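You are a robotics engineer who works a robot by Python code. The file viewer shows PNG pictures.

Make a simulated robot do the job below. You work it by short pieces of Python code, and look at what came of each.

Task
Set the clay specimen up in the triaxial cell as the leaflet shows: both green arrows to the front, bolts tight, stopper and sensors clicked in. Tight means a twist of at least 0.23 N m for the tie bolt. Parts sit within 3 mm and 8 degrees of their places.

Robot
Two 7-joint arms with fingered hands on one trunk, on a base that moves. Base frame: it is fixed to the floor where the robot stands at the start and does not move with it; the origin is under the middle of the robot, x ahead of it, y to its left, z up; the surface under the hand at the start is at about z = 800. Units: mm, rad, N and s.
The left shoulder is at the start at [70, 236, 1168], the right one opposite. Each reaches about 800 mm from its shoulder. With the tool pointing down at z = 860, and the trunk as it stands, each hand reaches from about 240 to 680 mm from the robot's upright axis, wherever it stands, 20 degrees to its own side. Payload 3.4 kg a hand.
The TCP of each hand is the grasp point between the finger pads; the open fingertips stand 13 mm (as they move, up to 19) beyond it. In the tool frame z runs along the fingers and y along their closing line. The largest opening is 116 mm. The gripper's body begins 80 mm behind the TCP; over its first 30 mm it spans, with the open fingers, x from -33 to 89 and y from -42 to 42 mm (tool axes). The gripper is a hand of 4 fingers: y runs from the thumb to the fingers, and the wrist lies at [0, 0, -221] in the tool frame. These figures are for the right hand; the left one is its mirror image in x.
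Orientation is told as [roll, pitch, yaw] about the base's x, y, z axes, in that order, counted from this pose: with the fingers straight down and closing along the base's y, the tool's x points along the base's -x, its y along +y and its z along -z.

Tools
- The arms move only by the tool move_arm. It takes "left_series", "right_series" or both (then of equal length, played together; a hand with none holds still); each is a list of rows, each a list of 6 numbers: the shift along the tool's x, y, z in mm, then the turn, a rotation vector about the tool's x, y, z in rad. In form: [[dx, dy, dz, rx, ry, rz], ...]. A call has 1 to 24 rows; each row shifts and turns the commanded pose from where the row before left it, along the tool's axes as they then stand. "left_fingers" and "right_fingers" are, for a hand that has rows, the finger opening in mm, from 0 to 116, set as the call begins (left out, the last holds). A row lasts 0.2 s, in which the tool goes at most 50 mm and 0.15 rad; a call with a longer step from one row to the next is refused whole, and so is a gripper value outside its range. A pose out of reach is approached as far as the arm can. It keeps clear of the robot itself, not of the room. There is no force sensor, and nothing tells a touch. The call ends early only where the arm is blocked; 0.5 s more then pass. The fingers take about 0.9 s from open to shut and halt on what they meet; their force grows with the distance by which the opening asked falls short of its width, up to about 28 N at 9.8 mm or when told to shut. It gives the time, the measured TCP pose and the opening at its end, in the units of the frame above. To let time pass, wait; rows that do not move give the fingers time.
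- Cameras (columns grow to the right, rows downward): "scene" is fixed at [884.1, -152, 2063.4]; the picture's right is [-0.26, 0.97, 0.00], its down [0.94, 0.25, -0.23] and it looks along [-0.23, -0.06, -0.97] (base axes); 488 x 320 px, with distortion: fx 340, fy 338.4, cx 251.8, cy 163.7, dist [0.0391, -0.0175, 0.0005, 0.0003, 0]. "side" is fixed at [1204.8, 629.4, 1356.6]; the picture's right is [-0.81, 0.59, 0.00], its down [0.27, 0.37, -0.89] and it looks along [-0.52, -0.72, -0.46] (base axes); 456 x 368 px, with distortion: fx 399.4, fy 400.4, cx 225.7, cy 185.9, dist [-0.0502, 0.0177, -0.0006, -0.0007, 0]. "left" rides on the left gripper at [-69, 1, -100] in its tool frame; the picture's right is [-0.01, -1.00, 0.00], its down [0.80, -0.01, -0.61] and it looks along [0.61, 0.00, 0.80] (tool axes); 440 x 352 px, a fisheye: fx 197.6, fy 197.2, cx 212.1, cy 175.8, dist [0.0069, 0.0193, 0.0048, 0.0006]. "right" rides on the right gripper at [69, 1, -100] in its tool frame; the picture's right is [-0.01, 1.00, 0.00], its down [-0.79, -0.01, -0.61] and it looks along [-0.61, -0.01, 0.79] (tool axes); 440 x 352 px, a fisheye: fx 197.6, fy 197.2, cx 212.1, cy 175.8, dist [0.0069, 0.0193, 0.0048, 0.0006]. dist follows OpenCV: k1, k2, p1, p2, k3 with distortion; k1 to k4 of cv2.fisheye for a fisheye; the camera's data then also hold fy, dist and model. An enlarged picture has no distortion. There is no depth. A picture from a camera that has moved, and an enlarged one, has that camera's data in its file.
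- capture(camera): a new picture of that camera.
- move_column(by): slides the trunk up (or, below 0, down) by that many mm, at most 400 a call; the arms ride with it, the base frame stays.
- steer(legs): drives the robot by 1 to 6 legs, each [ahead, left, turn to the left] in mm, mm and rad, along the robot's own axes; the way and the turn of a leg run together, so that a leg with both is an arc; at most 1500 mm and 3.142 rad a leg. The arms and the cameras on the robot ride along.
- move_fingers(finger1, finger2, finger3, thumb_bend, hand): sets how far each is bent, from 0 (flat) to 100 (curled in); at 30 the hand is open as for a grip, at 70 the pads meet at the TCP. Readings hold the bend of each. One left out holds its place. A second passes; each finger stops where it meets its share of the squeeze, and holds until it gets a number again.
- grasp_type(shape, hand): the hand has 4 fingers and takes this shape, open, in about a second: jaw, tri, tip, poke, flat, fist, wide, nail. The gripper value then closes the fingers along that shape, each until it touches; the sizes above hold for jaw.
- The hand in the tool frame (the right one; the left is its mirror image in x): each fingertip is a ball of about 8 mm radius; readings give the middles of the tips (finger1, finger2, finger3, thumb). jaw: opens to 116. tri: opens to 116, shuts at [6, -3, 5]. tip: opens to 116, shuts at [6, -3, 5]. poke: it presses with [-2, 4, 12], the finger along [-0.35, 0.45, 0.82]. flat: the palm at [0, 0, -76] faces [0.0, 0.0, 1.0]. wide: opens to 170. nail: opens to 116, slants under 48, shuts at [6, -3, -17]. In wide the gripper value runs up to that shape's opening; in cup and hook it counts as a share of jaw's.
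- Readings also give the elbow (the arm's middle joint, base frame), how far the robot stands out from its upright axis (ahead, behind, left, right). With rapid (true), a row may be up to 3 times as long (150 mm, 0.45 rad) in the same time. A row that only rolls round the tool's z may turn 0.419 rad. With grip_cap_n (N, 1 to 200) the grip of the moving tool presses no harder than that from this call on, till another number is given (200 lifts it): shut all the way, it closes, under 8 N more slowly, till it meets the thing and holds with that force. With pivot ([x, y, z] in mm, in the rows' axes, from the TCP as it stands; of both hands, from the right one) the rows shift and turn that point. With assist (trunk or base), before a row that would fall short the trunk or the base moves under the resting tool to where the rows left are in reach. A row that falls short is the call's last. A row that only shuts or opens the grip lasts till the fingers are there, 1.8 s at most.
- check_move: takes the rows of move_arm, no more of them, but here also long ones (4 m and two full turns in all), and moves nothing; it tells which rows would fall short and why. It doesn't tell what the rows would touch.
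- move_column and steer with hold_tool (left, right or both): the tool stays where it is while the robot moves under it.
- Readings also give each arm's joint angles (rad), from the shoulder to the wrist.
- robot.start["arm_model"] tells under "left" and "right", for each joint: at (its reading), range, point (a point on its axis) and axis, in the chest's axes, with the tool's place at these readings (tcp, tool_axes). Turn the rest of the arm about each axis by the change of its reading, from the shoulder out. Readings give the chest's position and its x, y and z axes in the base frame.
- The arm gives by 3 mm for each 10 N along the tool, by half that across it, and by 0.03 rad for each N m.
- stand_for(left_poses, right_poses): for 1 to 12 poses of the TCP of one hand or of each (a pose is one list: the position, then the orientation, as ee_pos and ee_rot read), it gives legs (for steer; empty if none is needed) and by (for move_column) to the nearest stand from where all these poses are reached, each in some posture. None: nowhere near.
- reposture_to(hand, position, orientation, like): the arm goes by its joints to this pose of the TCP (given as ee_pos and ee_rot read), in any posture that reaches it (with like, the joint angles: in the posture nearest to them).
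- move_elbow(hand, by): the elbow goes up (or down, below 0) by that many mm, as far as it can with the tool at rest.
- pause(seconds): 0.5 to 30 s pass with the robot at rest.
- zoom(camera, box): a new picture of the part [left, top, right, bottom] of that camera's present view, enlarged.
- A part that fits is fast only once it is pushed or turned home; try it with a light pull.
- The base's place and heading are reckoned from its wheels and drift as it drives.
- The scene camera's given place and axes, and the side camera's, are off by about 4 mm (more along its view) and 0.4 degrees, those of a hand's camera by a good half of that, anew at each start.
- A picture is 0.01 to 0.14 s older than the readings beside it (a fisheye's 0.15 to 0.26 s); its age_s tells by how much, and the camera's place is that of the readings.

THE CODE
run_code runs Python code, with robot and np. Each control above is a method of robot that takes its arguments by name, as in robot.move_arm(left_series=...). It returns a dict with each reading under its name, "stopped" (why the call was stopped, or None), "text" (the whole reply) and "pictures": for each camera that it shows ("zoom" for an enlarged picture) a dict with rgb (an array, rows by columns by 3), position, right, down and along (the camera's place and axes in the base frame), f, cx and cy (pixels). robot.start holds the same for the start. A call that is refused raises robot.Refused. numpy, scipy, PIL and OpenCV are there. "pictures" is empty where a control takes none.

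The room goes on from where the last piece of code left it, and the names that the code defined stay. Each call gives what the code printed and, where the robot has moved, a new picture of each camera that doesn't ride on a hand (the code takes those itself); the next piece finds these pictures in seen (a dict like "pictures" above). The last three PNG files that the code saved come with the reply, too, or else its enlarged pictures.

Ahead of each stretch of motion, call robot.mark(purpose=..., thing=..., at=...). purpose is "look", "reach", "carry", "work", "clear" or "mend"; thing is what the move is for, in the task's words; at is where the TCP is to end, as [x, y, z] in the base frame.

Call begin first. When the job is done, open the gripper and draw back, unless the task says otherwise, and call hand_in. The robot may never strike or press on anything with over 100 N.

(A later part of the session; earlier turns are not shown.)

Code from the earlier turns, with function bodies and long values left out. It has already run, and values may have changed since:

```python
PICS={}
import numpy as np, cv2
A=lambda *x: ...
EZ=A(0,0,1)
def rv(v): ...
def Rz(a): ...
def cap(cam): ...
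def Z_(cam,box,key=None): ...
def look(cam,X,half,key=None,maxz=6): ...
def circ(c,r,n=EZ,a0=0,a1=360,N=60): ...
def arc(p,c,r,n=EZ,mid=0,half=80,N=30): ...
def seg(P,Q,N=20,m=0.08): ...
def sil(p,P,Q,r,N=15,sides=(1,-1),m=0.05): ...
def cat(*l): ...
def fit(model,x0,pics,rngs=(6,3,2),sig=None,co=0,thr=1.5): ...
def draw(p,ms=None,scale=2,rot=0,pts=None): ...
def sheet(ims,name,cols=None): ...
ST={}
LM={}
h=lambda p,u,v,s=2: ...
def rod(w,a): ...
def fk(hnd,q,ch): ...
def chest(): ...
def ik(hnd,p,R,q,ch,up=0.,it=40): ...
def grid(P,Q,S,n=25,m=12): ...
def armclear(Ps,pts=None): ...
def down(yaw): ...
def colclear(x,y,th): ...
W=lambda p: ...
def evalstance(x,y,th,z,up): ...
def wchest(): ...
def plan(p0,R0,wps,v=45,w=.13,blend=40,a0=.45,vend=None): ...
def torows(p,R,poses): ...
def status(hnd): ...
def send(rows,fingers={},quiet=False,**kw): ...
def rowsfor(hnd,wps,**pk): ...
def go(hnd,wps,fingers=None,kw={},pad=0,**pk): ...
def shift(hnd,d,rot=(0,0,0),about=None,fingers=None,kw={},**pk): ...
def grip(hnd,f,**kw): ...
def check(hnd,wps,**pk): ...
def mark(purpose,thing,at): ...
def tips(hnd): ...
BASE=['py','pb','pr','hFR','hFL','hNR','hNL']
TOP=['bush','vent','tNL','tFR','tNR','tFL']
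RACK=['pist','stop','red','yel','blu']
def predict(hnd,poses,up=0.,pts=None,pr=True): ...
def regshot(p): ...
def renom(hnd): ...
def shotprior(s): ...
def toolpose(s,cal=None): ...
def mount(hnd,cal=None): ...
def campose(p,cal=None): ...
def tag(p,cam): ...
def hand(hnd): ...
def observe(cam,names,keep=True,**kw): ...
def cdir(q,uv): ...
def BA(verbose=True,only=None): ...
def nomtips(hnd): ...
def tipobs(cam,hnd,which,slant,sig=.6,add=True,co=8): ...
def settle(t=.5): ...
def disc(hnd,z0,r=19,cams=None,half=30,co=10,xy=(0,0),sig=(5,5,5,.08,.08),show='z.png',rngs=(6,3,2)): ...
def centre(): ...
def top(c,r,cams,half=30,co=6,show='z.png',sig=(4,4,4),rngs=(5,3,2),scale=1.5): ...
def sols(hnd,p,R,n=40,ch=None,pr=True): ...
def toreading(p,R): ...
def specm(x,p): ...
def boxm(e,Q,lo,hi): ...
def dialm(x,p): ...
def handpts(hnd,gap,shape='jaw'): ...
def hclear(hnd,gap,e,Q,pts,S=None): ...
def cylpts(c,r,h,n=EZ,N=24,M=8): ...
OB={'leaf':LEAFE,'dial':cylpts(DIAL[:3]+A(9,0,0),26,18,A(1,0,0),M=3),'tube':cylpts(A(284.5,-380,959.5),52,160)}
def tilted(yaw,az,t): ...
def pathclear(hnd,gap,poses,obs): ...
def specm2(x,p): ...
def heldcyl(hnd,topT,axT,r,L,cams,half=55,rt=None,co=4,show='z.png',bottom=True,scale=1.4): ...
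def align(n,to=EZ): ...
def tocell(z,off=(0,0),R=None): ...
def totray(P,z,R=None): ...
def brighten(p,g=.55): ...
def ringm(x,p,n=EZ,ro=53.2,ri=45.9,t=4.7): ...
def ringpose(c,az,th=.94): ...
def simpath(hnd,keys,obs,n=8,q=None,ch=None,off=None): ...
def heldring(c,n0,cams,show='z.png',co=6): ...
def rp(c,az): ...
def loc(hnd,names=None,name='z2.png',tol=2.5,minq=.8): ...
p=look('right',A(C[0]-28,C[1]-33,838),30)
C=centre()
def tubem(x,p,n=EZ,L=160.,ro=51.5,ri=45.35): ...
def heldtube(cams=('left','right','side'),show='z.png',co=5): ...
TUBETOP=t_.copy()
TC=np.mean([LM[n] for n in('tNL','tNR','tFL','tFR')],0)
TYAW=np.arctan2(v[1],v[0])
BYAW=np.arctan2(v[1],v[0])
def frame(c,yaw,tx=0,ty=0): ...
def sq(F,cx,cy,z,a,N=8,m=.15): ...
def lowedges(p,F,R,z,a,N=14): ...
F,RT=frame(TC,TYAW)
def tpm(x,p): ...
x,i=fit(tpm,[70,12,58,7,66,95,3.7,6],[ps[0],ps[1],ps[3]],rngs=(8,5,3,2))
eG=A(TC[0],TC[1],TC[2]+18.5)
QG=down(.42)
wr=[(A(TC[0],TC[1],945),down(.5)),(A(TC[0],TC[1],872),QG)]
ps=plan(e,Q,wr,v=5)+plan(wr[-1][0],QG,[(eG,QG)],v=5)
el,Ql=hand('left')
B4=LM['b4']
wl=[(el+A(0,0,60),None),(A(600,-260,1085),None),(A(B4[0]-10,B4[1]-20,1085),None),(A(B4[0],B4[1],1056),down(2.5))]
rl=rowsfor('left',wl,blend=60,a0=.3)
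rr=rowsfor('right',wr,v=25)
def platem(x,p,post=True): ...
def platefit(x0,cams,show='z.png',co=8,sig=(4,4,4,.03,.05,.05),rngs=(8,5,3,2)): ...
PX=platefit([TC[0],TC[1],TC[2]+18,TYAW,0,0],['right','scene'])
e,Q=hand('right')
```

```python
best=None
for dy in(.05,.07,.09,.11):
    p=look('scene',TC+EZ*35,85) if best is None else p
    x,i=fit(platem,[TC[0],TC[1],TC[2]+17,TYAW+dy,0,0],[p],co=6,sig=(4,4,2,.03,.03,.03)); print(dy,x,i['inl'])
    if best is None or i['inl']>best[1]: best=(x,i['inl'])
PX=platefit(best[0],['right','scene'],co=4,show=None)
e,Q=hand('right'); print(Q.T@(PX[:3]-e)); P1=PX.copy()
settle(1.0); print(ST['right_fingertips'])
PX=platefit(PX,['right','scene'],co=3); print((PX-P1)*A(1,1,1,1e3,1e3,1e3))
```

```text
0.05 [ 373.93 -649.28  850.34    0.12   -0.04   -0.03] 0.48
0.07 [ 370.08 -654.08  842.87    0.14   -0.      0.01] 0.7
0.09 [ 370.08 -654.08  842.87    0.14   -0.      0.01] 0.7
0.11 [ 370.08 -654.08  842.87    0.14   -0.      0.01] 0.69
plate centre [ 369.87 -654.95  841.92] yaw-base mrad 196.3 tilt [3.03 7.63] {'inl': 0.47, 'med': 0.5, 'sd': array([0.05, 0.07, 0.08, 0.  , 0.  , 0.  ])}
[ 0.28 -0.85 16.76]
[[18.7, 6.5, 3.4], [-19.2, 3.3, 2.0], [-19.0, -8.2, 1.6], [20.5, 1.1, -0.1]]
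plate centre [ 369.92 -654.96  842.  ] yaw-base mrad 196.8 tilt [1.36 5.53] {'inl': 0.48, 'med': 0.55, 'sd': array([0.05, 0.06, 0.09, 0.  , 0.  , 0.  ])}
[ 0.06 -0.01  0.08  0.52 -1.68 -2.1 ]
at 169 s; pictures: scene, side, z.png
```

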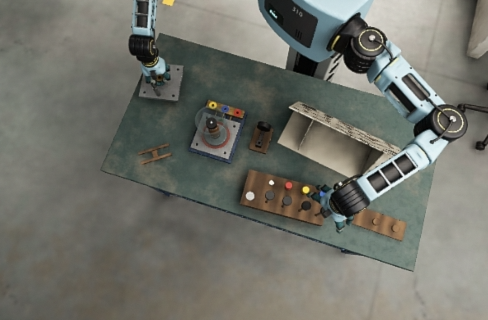

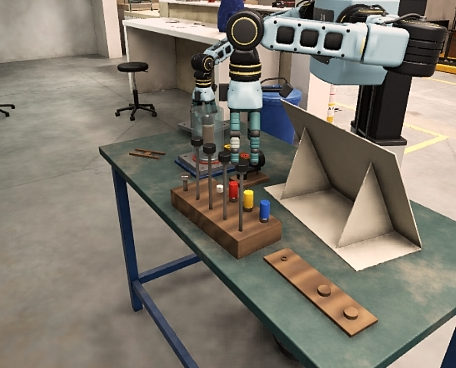

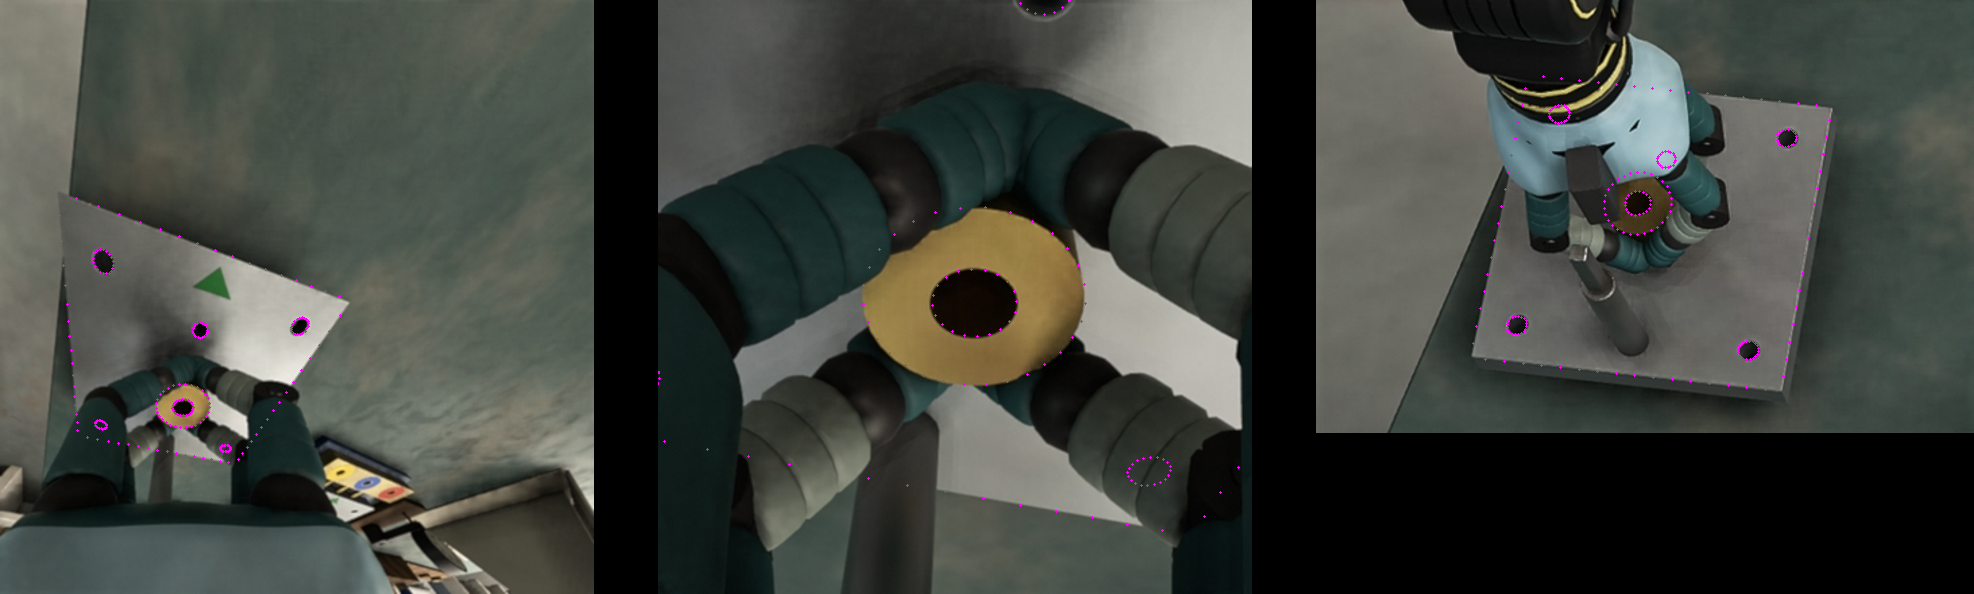

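```python
e,Q=hand('right'); Fp,Rp=frame(PX[:3],*PX[3:]); plT=Q.T@(PX[:3]-e); plR=Q.T@Rp
QC=Rz(BYAW)@plR.T
def ep(c): return np.asarray(c,float)-QC@plT
wr=[(e+A(5,8,80),None),(ep(A(410,-585,1048)),None),(ep(A(TUBETOP[0],TUBETOP[1],1048)),QC),(ep(A(TUBETOP[0],TUBETOP[1],1022)),QC)]
ps=plan(e,Q,wr,v=8,blend=45); OB['tube']=cylpts(TUBETOP,51.5,160)
pp_=grid(A(-75,-75,-14),A(75,-75,-14),A(-75,75,-14),16,16); pp_=np.vstack([pp_,circ(A(0,0,-22),45)[0]])
print('plate to tube',min(np.linalg.norm(((pp_@plR.T+plT)@R.T+p)[:,None]-OB['tube'][None,:48],axis=2).min() for p,R in ps[:-4]))
check('right',wr,v=30,blend=45)
go('right',wr,v=30,blend=45,a0=.25); settle(); print(ST['right_fingertips'])
loc('right',BASE,name='z2.png'); loc('left',BASE+RACK,name='z3.png')
e,Q=hand('right'); Rn=Q@plR; c=e+Q@plT
PX=platefit([*c,np.arctan2(Rn[1,0],Rn[0,0]),Rn[0,2],Rn[1,2]],['right','scene','side'],co=4); print(PX[:3]-TUBETOP)
```

```text
plate to tube 31.524443559240005
18 rows: every row is in reach
right fingertips at the last pose, as now bent (base frame): [[505.0, -387.0, 1037.0], [543.0, -382.0, 1038.0], [546.0, -393.0, 1037.0], [505.0, -393.0, 1039.0]]
right p [ 527.19 -389.68 1040.1 ] rpy [  2.  -5. 226.] gap 2.1 elb [ 278. -569. 1248.] q [ 1.57  0.26 -1.52  1.55 -1.58  1.61  2.07] leaf 261 chestz 1246.1 t 173.6 
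[[18.7, 6.5, 3.4], [-19.2, 1.3, 1.3], [-19.0, -8.2, 1.6], [21.2, 2.2, -0.2]]
right located by ['py', 'pb', 'pr']
right p [ 526.82 -390.09 1040.  ] rpy [  2.  -4. 226.] gap 2.1 elb [ 279. -569. 1248.] q [ 1.57  0.26 -1.52  1.55 -1.58  1.61  2.07] leaf 261 chestz 1246.1 t 174.1 
left located by ['pr', 'hFR', 'hFL', 'hNR', 'hNL', 'red', 'yel', 'blu']
left p [ 727.44   38.76 1052.8 ] rpy [   4.    1. 2501.] gap 115.7 elb [ 488.  230. 1247.] q [ 1.55  1.57 -1.46  1.78 -1.55  1.66  1.7 ] leaf 126 chestz 1246.1 t 174.1 
plate centre [ 526.77 -390.78 1022.9 ] yaw-base mrad -1.9 tilt [-1.78 20.43] {'inl': 0.46, 'med': 0.43, 'sd': array([0.05, 0.06, 0.06, 0.  , 0.  , 0.  ])}
[-0.37  0.27 30.97]
at 174 s; pictures: scene, side, z2.png, z3.png, z.png
```

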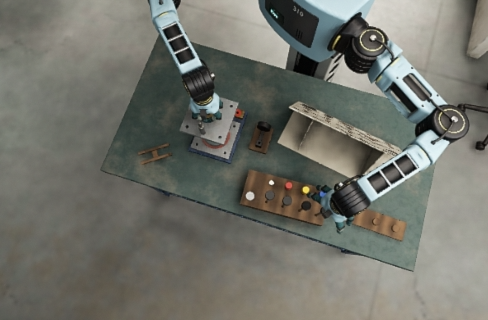

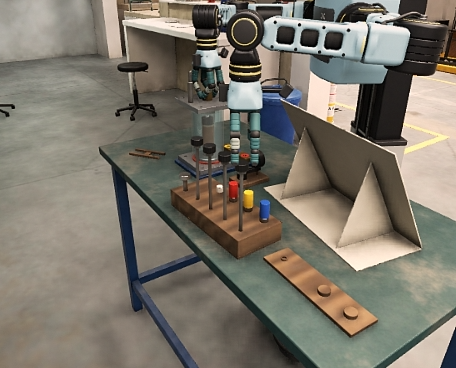

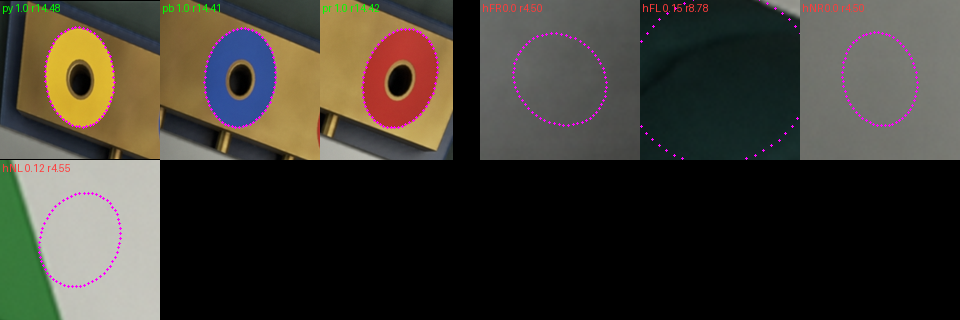

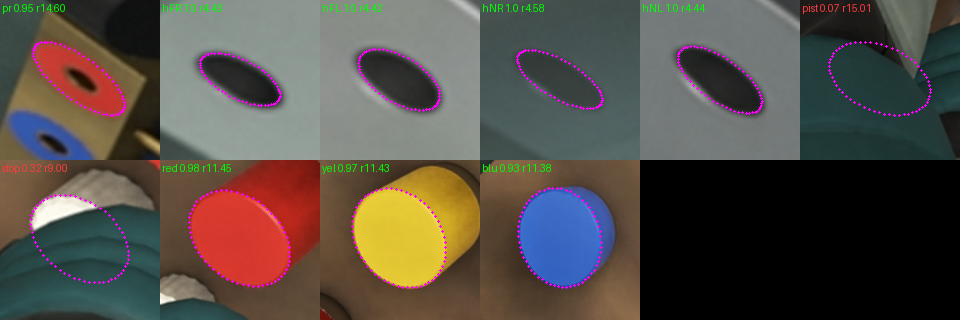

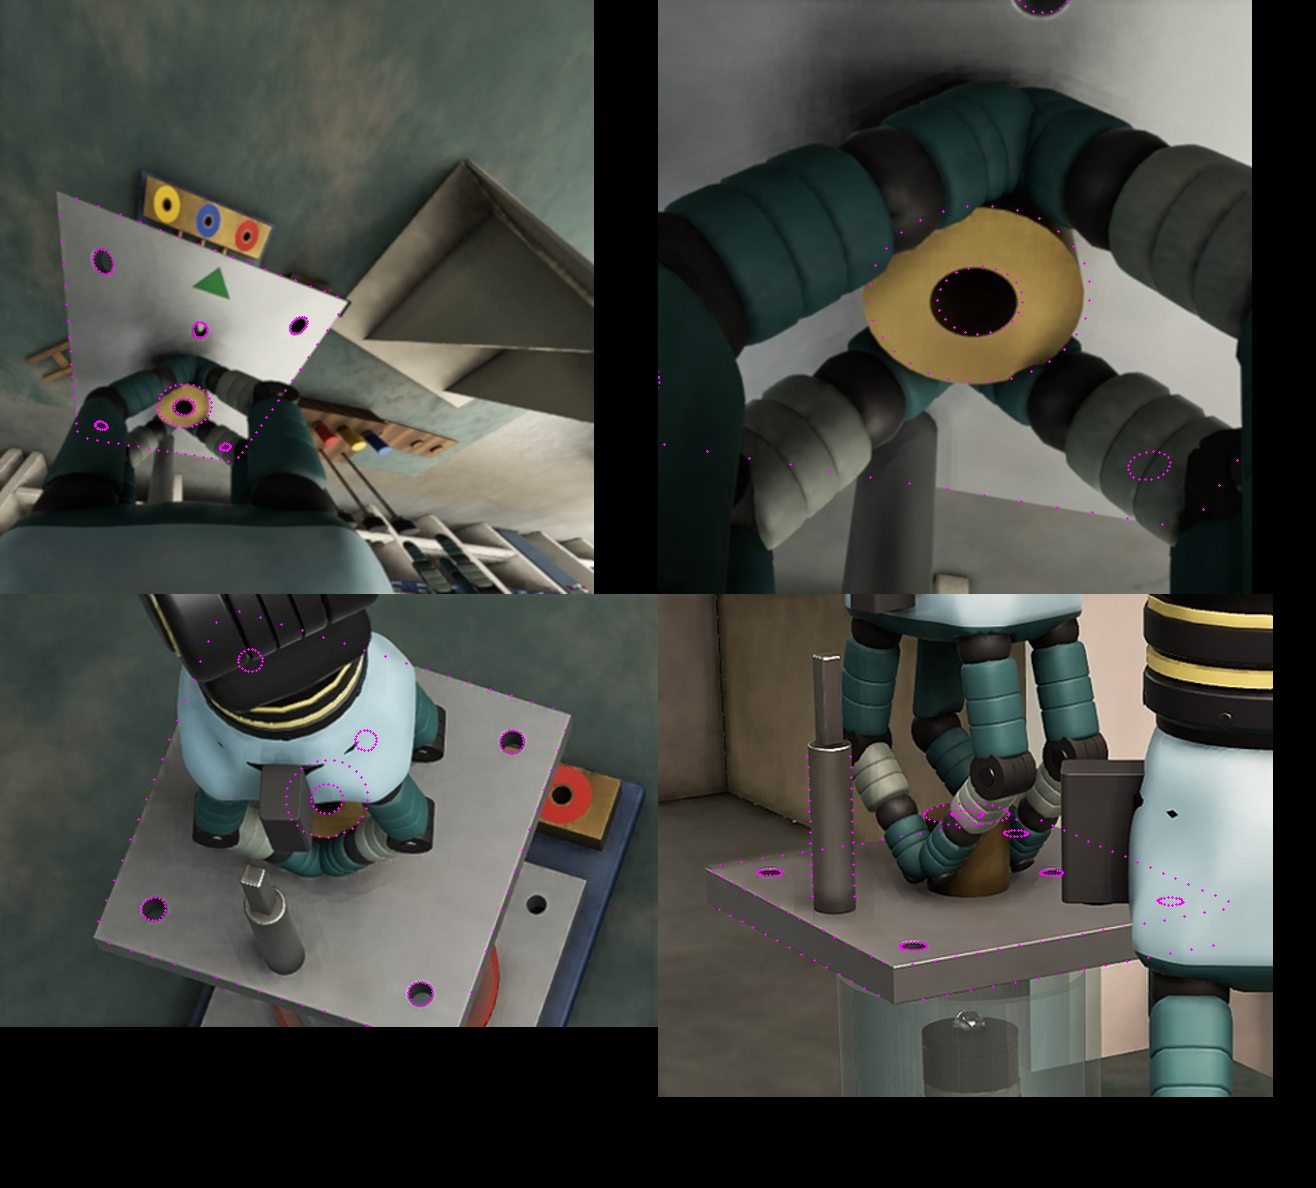

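```python
x0=[*PX[:4],0,0.008]
Pa=platefit(x0,['scene','side'],co=3,show='z.png',rngs=(5,3,2,2))
Pb=platefit([*c,np.arctan2(Rn[1,0],Rn[0,0]),Rn[0,2],Rn[1,2]],['right'],co=3,show='z2.png',rngs=(4,3,2,2))
print('rigid carry',c,Rn[:2,2]*1e3)
```

```text
plate centre [ 526.73 -390.62 1023.02] yaw-base mrad -3.1 tilt [-2.6 18.8] {'inl': 0.57, 'med': 0.33, 'sd': array([0.07, 0.07, 0.07, 0.  , 0.  , 0.  ])}
plate centre [ 526.96 -391.61 1022.91] yaw-base mrad -8.0 tilt [ 4.65 16.8 ] {'inl': 0.44, 'med': 0.41, 'sd': array([0.08, 0.07, 0.11, 0.  , 0.  , 0.  ])}
rigid carry [ 526.78 -390.97 1023.37] [ 1.21 -1.32]
at 174 s; pictures: z.png, z2.png
```

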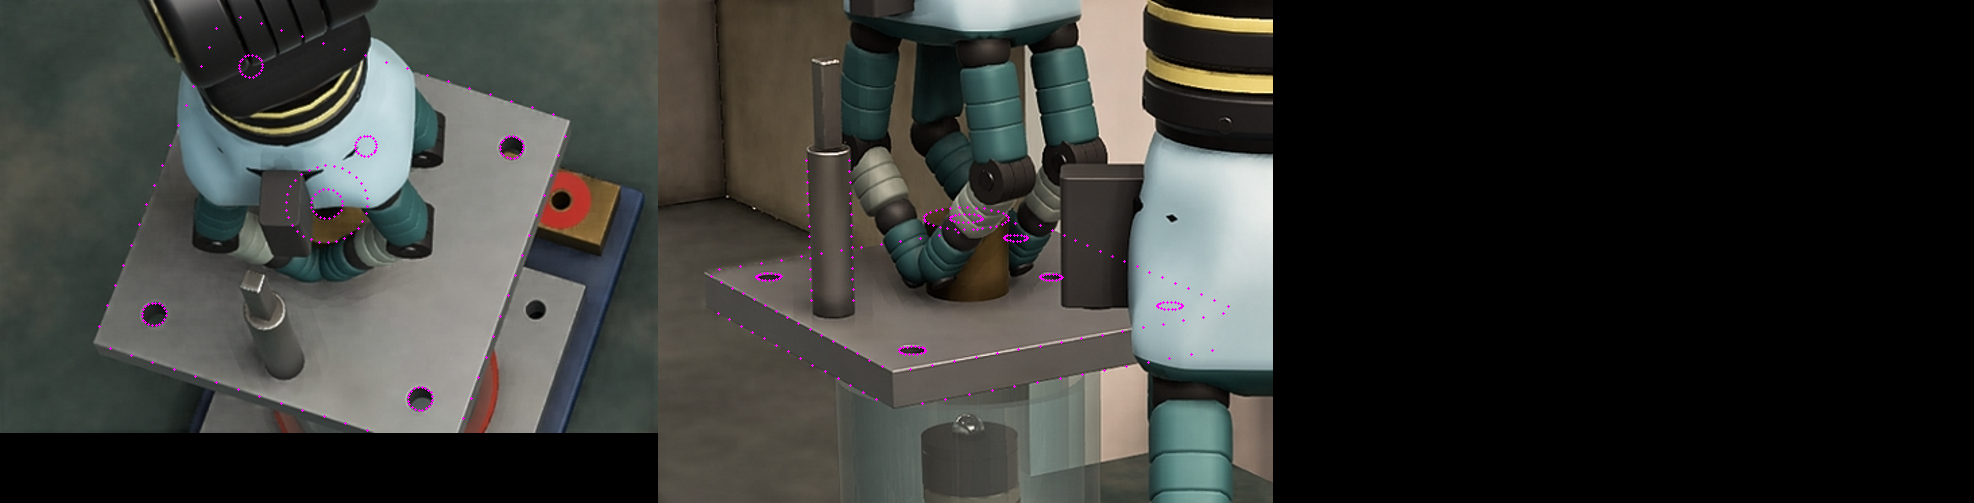

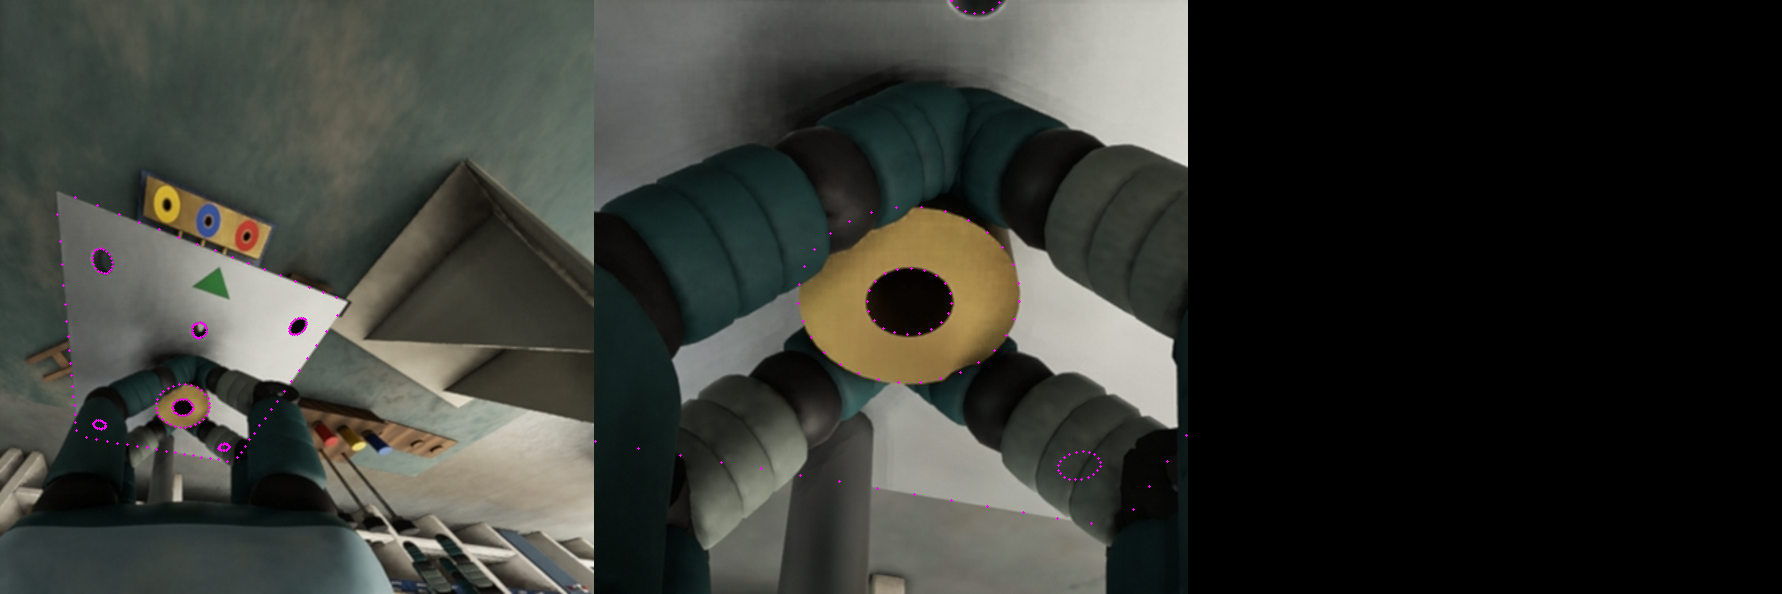

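```python
e,Q=hand('right'); Fp,Rp=frame(Pa[:3],*Pa[3:]); plT=Q.T@(Pa[:3]-e); plR=Q.T@Rp; QC=Rz(BYAW)@plR.T
goal=A((TUBETOP[0]+C[0])/2,(TUBETOP[1]+C[1])/2,TUBETOP[2]+14)
go('right',[(ep(goal+EZ*11),QC),(ep(goal),QC)],v=4.5,w=.02,blend=2); settle()
PX=platefit([*goal,BYAW,0,0],['scene','side'],co=5,rngs=(5,3,2,2)); print(PX[:3]-goal); status('right')
```

```text
right p [ 526.68 -389.29 1022.6 ] rpy [ 22.  -3. 228.] gap 2.1 elb [ 277. -570. 1239.] q [ 1.54  0.27 -1.54  1.54 -1.59  1.58  2.06] leaf 255 chestz 1246.1 t 175.7 
plate centre [ 527.48 -391.05 1005.88] yaw-base mrad -2.9 tilt [1.37 2.43] {'inl': 0.6, 'med': 0.3, 'sd': array([0.07, 0.07, 0.08, 0.  , 0.  , 0.  ])}
[ 0.49  0.06 -0.05]
right p [ 526.89 -389.69 1022.3 ] rpy [ 22.  -5. 228.] gap 2.1 elb [ 277. -570. 1239.] q [ 1.54  0.27 -1.54  1.54 -1.59  1.58  2.06] leaf 255 chestz 1246.1 t 176.2
at 176 s; pictures: scene, side, z.png
```

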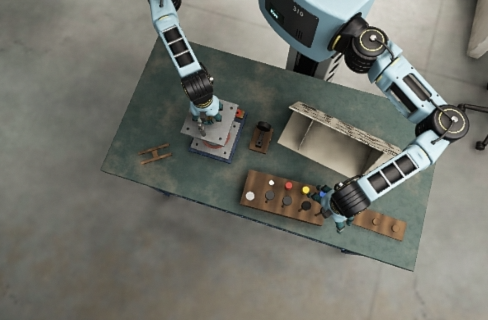

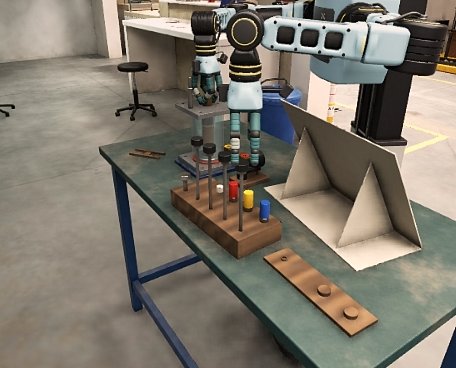

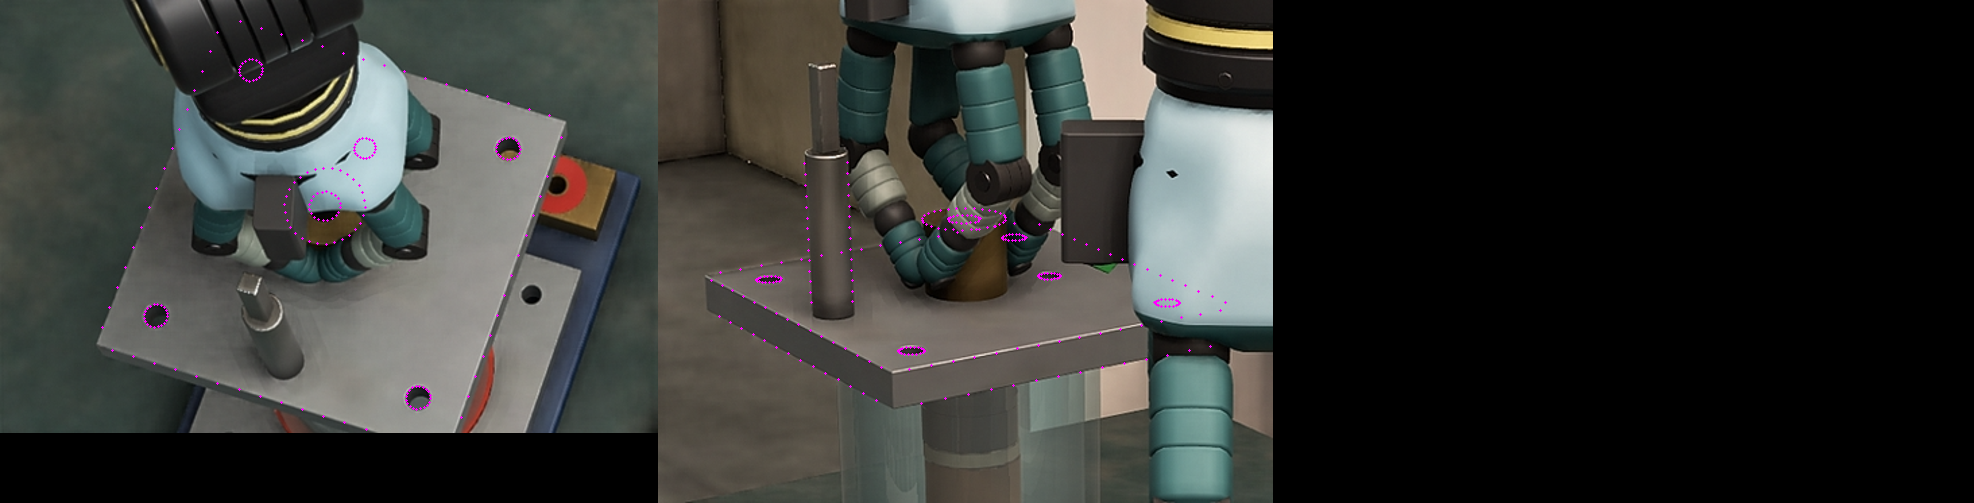

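```python
send({'right':[[0,0,1.2,0,0,0],[0]*6]})
send({'right':[[0.]*6]*3},{'right':8},grip_cap_n=6); settle(); print(ST['right_fingertips'])
def plate_yaw(cams=('scene','side')):
    best=None; p=look('scene',goal+EZ*15,85)
    for dy in(0,-.04,-.08,-.12,.04):
        x,i=fit(platem,[*goal,BYAW+dy,0,0],[p],co=3,sig=(2,2,.5,.03,.005,.005))
        if best is None or i['inl']>best[1]: best=(x,i['inl'])
    return platefit(best[0],list(cams),co=3,rngs=(4,3,2,2))
PX=plate_yaw(); print(PX[:3]-C)
```

```text
right p [ 527.39 -390.08 1022.5 ] rpy [ 22.  -5. 227.] gap 2.1 elb [ 277. -570. 1238.] q [ 1.54  0.27 -1.54  1.54 -1.59  1.58  2.06] leaf 254 chestz 1246.2 t 176.7 
right p [ 525.99 -390.59 1021.4 ] rpy [ 20.  -5. 227.] gap 8.4 elb [ 277. -569. 1239.] q [ 1.54  0.27 -1.54  1.53 -1.59  1.58  2.06] leaf 254 chestz 1247.1 t 178.3 
[[18.7, 12.3, 4.6], [-19.5, 12.9, 5.0], [-18.2, -11.5, 3.8], [18.9, -13.2, 4.5]]
plate centre [ 527.17 -390.34 1005.58] yaw-base mrad 10.6 tilt [-3.88  3.52] {'inl': 0.59, 'med': 0.31, 'sd': array([0.07, 0.07, 0.09, 0.  , 0.  , 0.  ])}
[  0.34   0.82 177.8 ]
at 179 s; pictures: scene, side, z.png
```

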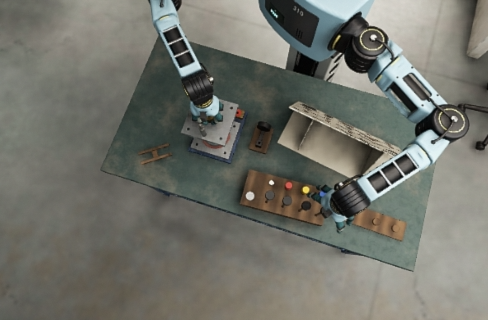

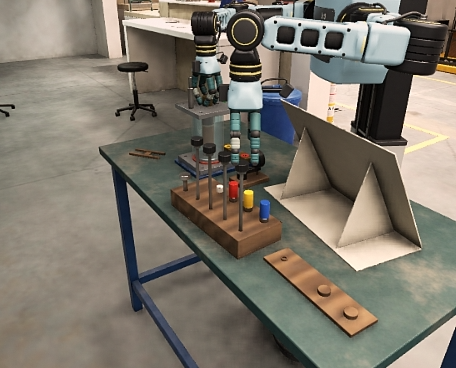

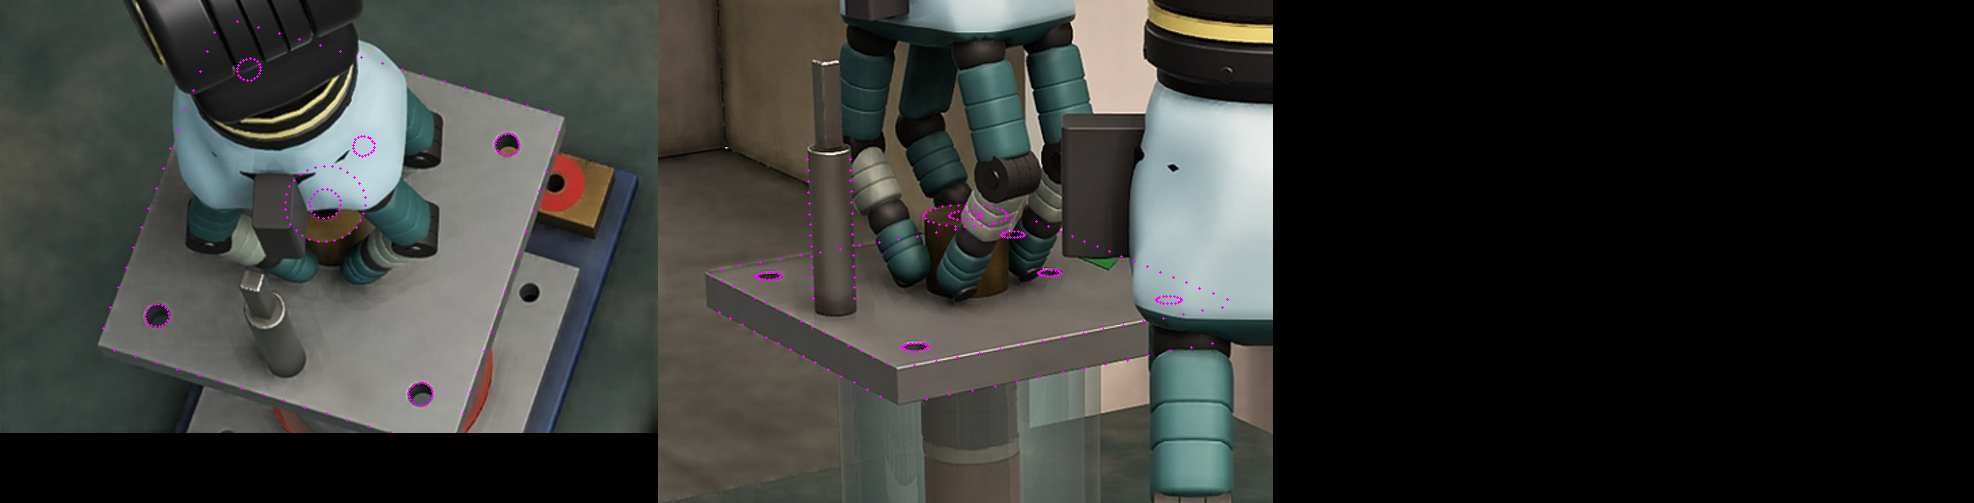

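```python
shift('right',(-.2,-.6,0),rot=(0,0,-.013),v=2); settle()
PX=plate_yaw(); print(PX[:3]-C)
if abs(PX[3]-BYAW)<.006:
    mark('clear','top plate',hand('right')[0]+A(0,0,100))
    grip('right',32); settle(); PX=plate_yaw(); print(PX[:3]-C)
```

```text
right p [ 525.99 -390.59 1021.5 ] rpy [ 20.  -7. 221.] gap 7.6 elb [ 276. -569. 1239.] q [ 1.54  0.27 -1.54  1.53 -1.59  1.58  2.06] leaf 254 chestz 1247.1 t 179.3 
plate centre [ 527.09 -390.13 1005.63] yaw-base mrad 6.8 tilt [-2.94  3.07] {'inl': 0.6, 'med': 0.37, 'sd': array([0.07, 0.08, 0.1 , 0.  , 0.  , 0.  ])}
[  0.26   1.04 177.85]
at 180 s; pictures: scene, side, z.png
```

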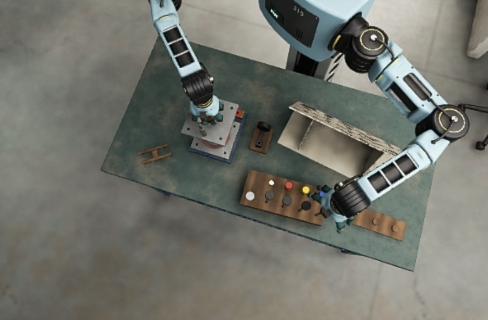

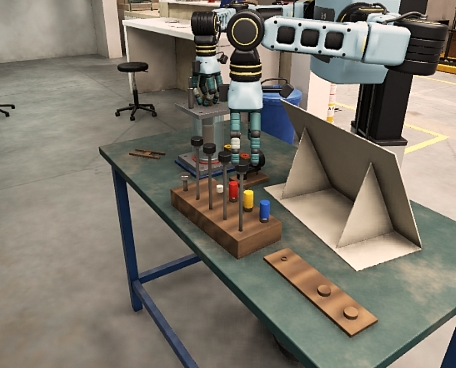

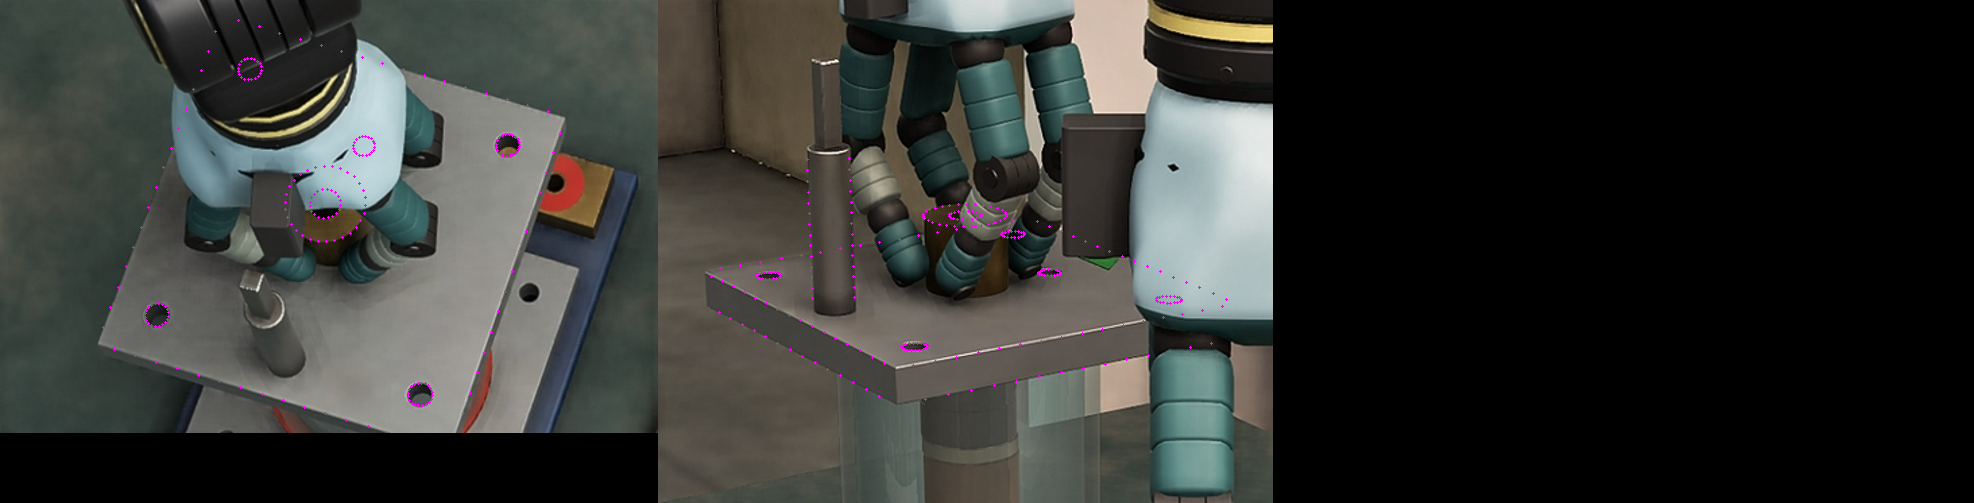

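```python
import inspect,time
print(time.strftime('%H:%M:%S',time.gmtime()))
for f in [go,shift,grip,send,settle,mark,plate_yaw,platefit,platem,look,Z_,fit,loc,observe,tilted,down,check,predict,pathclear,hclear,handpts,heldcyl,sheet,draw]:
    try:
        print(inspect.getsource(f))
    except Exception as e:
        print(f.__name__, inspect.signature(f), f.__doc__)
status()
```

```text
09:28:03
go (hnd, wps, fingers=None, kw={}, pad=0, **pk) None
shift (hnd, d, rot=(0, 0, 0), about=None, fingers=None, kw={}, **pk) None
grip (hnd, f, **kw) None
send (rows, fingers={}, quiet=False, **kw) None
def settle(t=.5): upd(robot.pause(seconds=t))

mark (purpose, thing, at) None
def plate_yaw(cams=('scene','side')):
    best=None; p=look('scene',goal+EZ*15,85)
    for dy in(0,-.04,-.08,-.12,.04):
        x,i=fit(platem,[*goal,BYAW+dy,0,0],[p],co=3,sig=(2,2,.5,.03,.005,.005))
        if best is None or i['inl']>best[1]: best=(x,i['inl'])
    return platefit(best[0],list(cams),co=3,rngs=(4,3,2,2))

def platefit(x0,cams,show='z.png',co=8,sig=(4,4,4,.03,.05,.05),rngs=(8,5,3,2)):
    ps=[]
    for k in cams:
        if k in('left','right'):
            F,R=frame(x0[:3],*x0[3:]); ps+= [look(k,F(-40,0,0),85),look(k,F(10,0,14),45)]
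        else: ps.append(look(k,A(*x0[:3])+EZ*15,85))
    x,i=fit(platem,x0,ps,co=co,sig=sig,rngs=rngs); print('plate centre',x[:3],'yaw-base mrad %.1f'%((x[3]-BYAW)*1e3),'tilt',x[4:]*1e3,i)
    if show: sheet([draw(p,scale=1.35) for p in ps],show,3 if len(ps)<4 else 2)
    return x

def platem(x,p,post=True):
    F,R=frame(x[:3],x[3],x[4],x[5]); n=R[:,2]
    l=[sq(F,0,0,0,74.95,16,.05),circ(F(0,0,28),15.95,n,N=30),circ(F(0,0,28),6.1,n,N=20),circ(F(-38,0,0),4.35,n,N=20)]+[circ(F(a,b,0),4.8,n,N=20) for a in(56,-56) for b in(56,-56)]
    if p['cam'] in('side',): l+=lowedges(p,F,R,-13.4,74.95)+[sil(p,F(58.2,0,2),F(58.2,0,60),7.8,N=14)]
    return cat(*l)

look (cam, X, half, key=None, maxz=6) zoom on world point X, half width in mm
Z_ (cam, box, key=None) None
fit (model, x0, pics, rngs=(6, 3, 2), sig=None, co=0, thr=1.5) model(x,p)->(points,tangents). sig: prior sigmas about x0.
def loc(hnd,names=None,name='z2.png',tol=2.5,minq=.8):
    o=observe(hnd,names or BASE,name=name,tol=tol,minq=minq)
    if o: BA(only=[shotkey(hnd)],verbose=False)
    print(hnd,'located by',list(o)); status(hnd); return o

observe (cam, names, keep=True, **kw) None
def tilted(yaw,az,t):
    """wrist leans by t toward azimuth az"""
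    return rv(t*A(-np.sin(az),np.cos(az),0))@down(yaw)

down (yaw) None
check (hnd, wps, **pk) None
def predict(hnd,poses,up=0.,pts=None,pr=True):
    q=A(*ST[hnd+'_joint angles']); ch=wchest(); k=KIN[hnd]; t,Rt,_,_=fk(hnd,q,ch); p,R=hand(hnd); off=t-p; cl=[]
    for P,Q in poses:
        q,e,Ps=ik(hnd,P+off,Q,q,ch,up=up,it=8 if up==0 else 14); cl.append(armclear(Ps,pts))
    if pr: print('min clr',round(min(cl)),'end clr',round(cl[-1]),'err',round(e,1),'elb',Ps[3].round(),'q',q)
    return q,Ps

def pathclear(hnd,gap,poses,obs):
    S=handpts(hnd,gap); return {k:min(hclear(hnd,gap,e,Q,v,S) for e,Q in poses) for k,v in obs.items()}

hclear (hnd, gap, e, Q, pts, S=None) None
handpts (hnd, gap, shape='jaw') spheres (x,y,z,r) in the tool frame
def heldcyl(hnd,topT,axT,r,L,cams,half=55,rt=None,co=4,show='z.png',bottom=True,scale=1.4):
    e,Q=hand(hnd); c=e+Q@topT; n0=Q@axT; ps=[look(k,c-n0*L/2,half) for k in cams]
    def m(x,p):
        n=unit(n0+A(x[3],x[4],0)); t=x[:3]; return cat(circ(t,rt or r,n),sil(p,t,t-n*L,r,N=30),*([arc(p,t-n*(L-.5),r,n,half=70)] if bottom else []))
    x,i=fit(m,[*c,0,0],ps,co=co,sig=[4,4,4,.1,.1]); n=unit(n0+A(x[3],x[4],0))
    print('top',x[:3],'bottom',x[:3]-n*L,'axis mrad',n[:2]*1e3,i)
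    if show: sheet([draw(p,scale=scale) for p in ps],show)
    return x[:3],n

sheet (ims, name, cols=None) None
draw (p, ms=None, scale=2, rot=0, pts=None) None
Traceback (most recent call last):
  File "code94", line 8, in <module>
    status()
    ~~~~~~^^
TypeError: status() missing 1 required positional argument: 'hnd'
at 180 s; pictures: none, as the robot has not moved
```

```python
status('left');status('right')
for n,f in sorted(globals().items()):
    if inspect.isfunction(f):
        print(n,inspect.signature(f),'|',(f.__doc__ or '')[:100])
print(ST.keys())
x=plate_yaw(); print(C,goal,BYAW)
```

```text
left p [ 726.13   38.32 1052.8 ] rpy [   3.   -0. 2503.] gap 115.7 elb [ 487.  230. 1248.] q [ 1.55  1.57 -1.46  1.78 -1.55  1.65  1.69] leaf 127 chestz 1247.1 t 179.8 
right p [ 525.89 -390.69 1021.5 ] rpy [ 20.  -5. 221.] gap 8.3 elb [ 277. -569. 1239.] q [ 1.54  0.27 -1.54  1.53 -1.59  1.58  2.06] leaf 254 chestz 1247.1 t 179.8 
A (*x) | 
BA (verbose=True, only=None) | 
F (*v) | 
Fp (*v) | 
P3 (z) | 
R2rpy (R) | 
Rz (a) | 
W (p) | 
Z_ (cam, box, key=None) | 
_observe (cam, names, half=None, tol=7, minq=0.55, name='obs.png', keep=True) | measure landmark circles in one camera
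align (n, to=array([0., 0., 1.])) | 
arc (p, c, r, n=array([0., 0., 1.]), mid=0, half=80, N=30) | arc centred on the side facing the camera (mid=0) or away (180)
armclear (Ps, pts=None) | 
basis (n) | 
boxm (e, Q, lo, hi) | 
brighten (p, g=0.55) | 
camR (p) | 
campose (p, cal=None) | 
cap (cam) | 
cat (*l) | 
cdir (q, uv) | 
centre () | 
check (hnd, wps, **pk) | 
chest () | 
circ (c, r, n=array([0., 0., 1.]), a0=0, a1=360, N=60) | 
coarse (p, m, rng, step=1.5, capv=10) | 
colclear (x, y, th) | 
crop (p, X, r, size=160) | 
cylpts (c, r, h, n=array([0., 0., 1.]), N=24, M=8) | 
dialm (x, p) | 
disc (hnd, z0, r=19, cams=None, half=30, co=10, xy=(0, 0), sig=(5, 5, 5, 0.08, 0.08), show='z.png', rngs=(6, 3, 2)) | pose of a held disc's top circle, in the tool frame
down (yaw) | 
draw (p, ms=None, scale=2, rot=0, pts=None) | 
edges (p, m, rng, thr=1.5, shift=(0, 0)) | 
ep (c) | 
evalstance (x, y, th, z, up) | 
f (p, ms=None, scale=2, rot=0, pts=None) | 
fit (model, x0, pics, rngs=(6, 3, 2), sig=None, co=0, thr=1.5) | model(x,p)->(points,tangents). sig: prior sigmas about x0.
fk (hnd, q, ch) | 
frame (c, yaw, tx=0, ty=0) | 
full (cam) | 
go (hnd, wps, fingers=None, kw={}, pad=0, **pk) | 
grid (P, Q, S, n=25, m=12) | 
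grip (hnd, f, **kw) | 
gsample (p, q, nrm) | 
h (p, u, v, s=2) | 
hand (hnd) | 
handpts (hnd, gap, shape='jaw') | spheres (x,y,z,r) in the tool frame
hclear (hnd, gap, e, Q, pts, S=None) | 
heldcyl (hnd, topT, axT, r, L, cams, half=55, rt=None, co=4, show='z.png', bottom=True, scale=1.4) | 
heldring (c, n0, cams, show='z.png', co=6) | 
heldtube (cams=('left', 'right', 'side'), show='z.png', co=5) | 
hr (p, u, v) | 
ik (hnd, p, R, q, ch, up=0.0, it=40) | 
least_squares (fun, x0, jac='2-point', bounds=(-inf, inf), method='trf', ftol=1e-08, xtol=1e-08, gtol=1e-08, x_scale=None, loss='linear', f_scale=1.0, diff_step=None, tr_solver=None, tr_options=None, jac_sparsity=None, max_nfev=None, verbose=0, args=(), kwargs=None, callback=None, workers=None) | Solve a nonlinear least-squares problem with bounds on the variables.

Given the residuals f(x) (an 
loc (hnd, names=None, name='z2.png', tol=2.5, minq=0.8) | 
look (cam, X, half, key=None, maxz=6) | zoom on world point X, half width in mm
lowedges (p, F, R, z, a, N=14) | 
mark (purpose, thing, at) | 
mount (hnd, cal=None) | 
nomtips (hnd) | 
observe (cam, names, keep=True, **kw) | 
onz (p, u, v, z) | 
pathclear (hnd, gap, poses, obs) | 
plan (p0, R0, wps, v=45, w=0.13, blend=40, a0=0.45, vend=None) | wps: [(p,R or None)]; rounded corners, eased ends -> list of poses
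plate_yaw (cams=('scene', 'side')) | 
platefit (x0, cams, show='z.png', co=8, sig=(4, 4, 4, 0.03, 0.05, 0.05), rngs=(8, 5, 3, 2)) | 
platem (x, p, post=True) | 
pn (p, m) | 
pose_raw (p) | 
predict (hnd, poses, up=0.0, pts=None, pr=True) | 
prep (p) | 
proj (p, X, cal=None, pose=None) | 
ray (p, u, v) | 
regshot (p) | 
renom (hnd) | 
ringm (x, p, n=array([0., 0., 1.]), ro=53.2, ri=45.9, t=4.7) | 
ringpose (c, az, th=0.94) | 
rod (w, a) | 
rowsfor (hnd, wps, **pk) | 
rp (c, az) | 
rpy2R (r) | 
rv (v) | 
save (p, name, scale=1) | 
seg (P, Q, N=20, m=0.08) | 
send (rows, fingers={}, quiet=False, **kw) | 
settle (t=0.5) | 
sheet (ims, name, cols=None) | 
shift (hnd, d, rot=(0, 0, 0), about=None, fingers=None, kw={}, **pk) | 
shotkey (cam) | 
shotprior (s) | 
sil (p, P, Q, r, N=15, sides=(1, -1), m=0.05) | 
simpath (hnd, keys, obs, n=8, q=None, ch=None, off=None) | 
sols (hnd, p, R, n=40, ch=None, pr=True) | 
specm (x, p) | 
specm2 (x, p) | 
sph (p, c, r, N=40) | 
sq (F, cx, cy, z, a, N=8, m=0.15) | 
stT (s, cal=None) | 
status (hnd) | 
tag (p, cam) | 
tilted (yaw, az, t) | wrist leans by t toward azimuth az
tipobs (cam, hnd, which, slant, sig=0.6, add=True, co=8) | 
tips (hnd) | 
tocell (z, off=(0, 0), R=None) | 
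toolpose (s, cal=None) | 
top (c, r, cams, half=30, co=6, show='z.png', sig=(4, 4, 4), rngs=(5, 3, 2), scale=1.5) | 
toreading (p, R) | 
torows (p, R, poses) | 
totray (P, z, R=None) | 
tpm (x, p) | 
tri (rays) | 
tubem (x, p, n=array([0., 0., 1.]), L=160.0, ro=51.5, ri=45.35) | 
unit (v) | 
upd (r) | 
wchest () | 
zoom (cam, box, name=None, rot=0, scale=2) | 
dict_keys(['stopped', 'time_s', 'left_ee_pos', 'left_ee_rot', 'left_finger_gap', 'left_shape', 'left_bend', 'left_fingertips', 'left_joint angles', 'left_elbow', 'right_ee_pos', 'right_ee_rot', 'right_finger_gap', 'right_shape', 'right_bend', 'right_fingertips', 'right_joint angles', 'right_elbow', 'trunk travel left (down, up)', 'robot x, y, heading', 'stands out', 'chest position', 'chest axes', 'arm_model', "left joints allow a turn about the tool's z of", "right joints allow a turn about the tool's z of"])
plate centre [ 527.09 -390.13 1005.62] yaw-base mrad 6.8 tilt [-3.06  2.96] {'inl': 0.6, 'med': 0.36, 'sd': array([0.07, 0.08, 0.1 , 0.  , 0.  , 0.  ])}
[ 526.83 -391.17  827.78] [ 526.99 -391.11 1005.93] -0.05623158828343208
at 180 s; pictures: z.png
```

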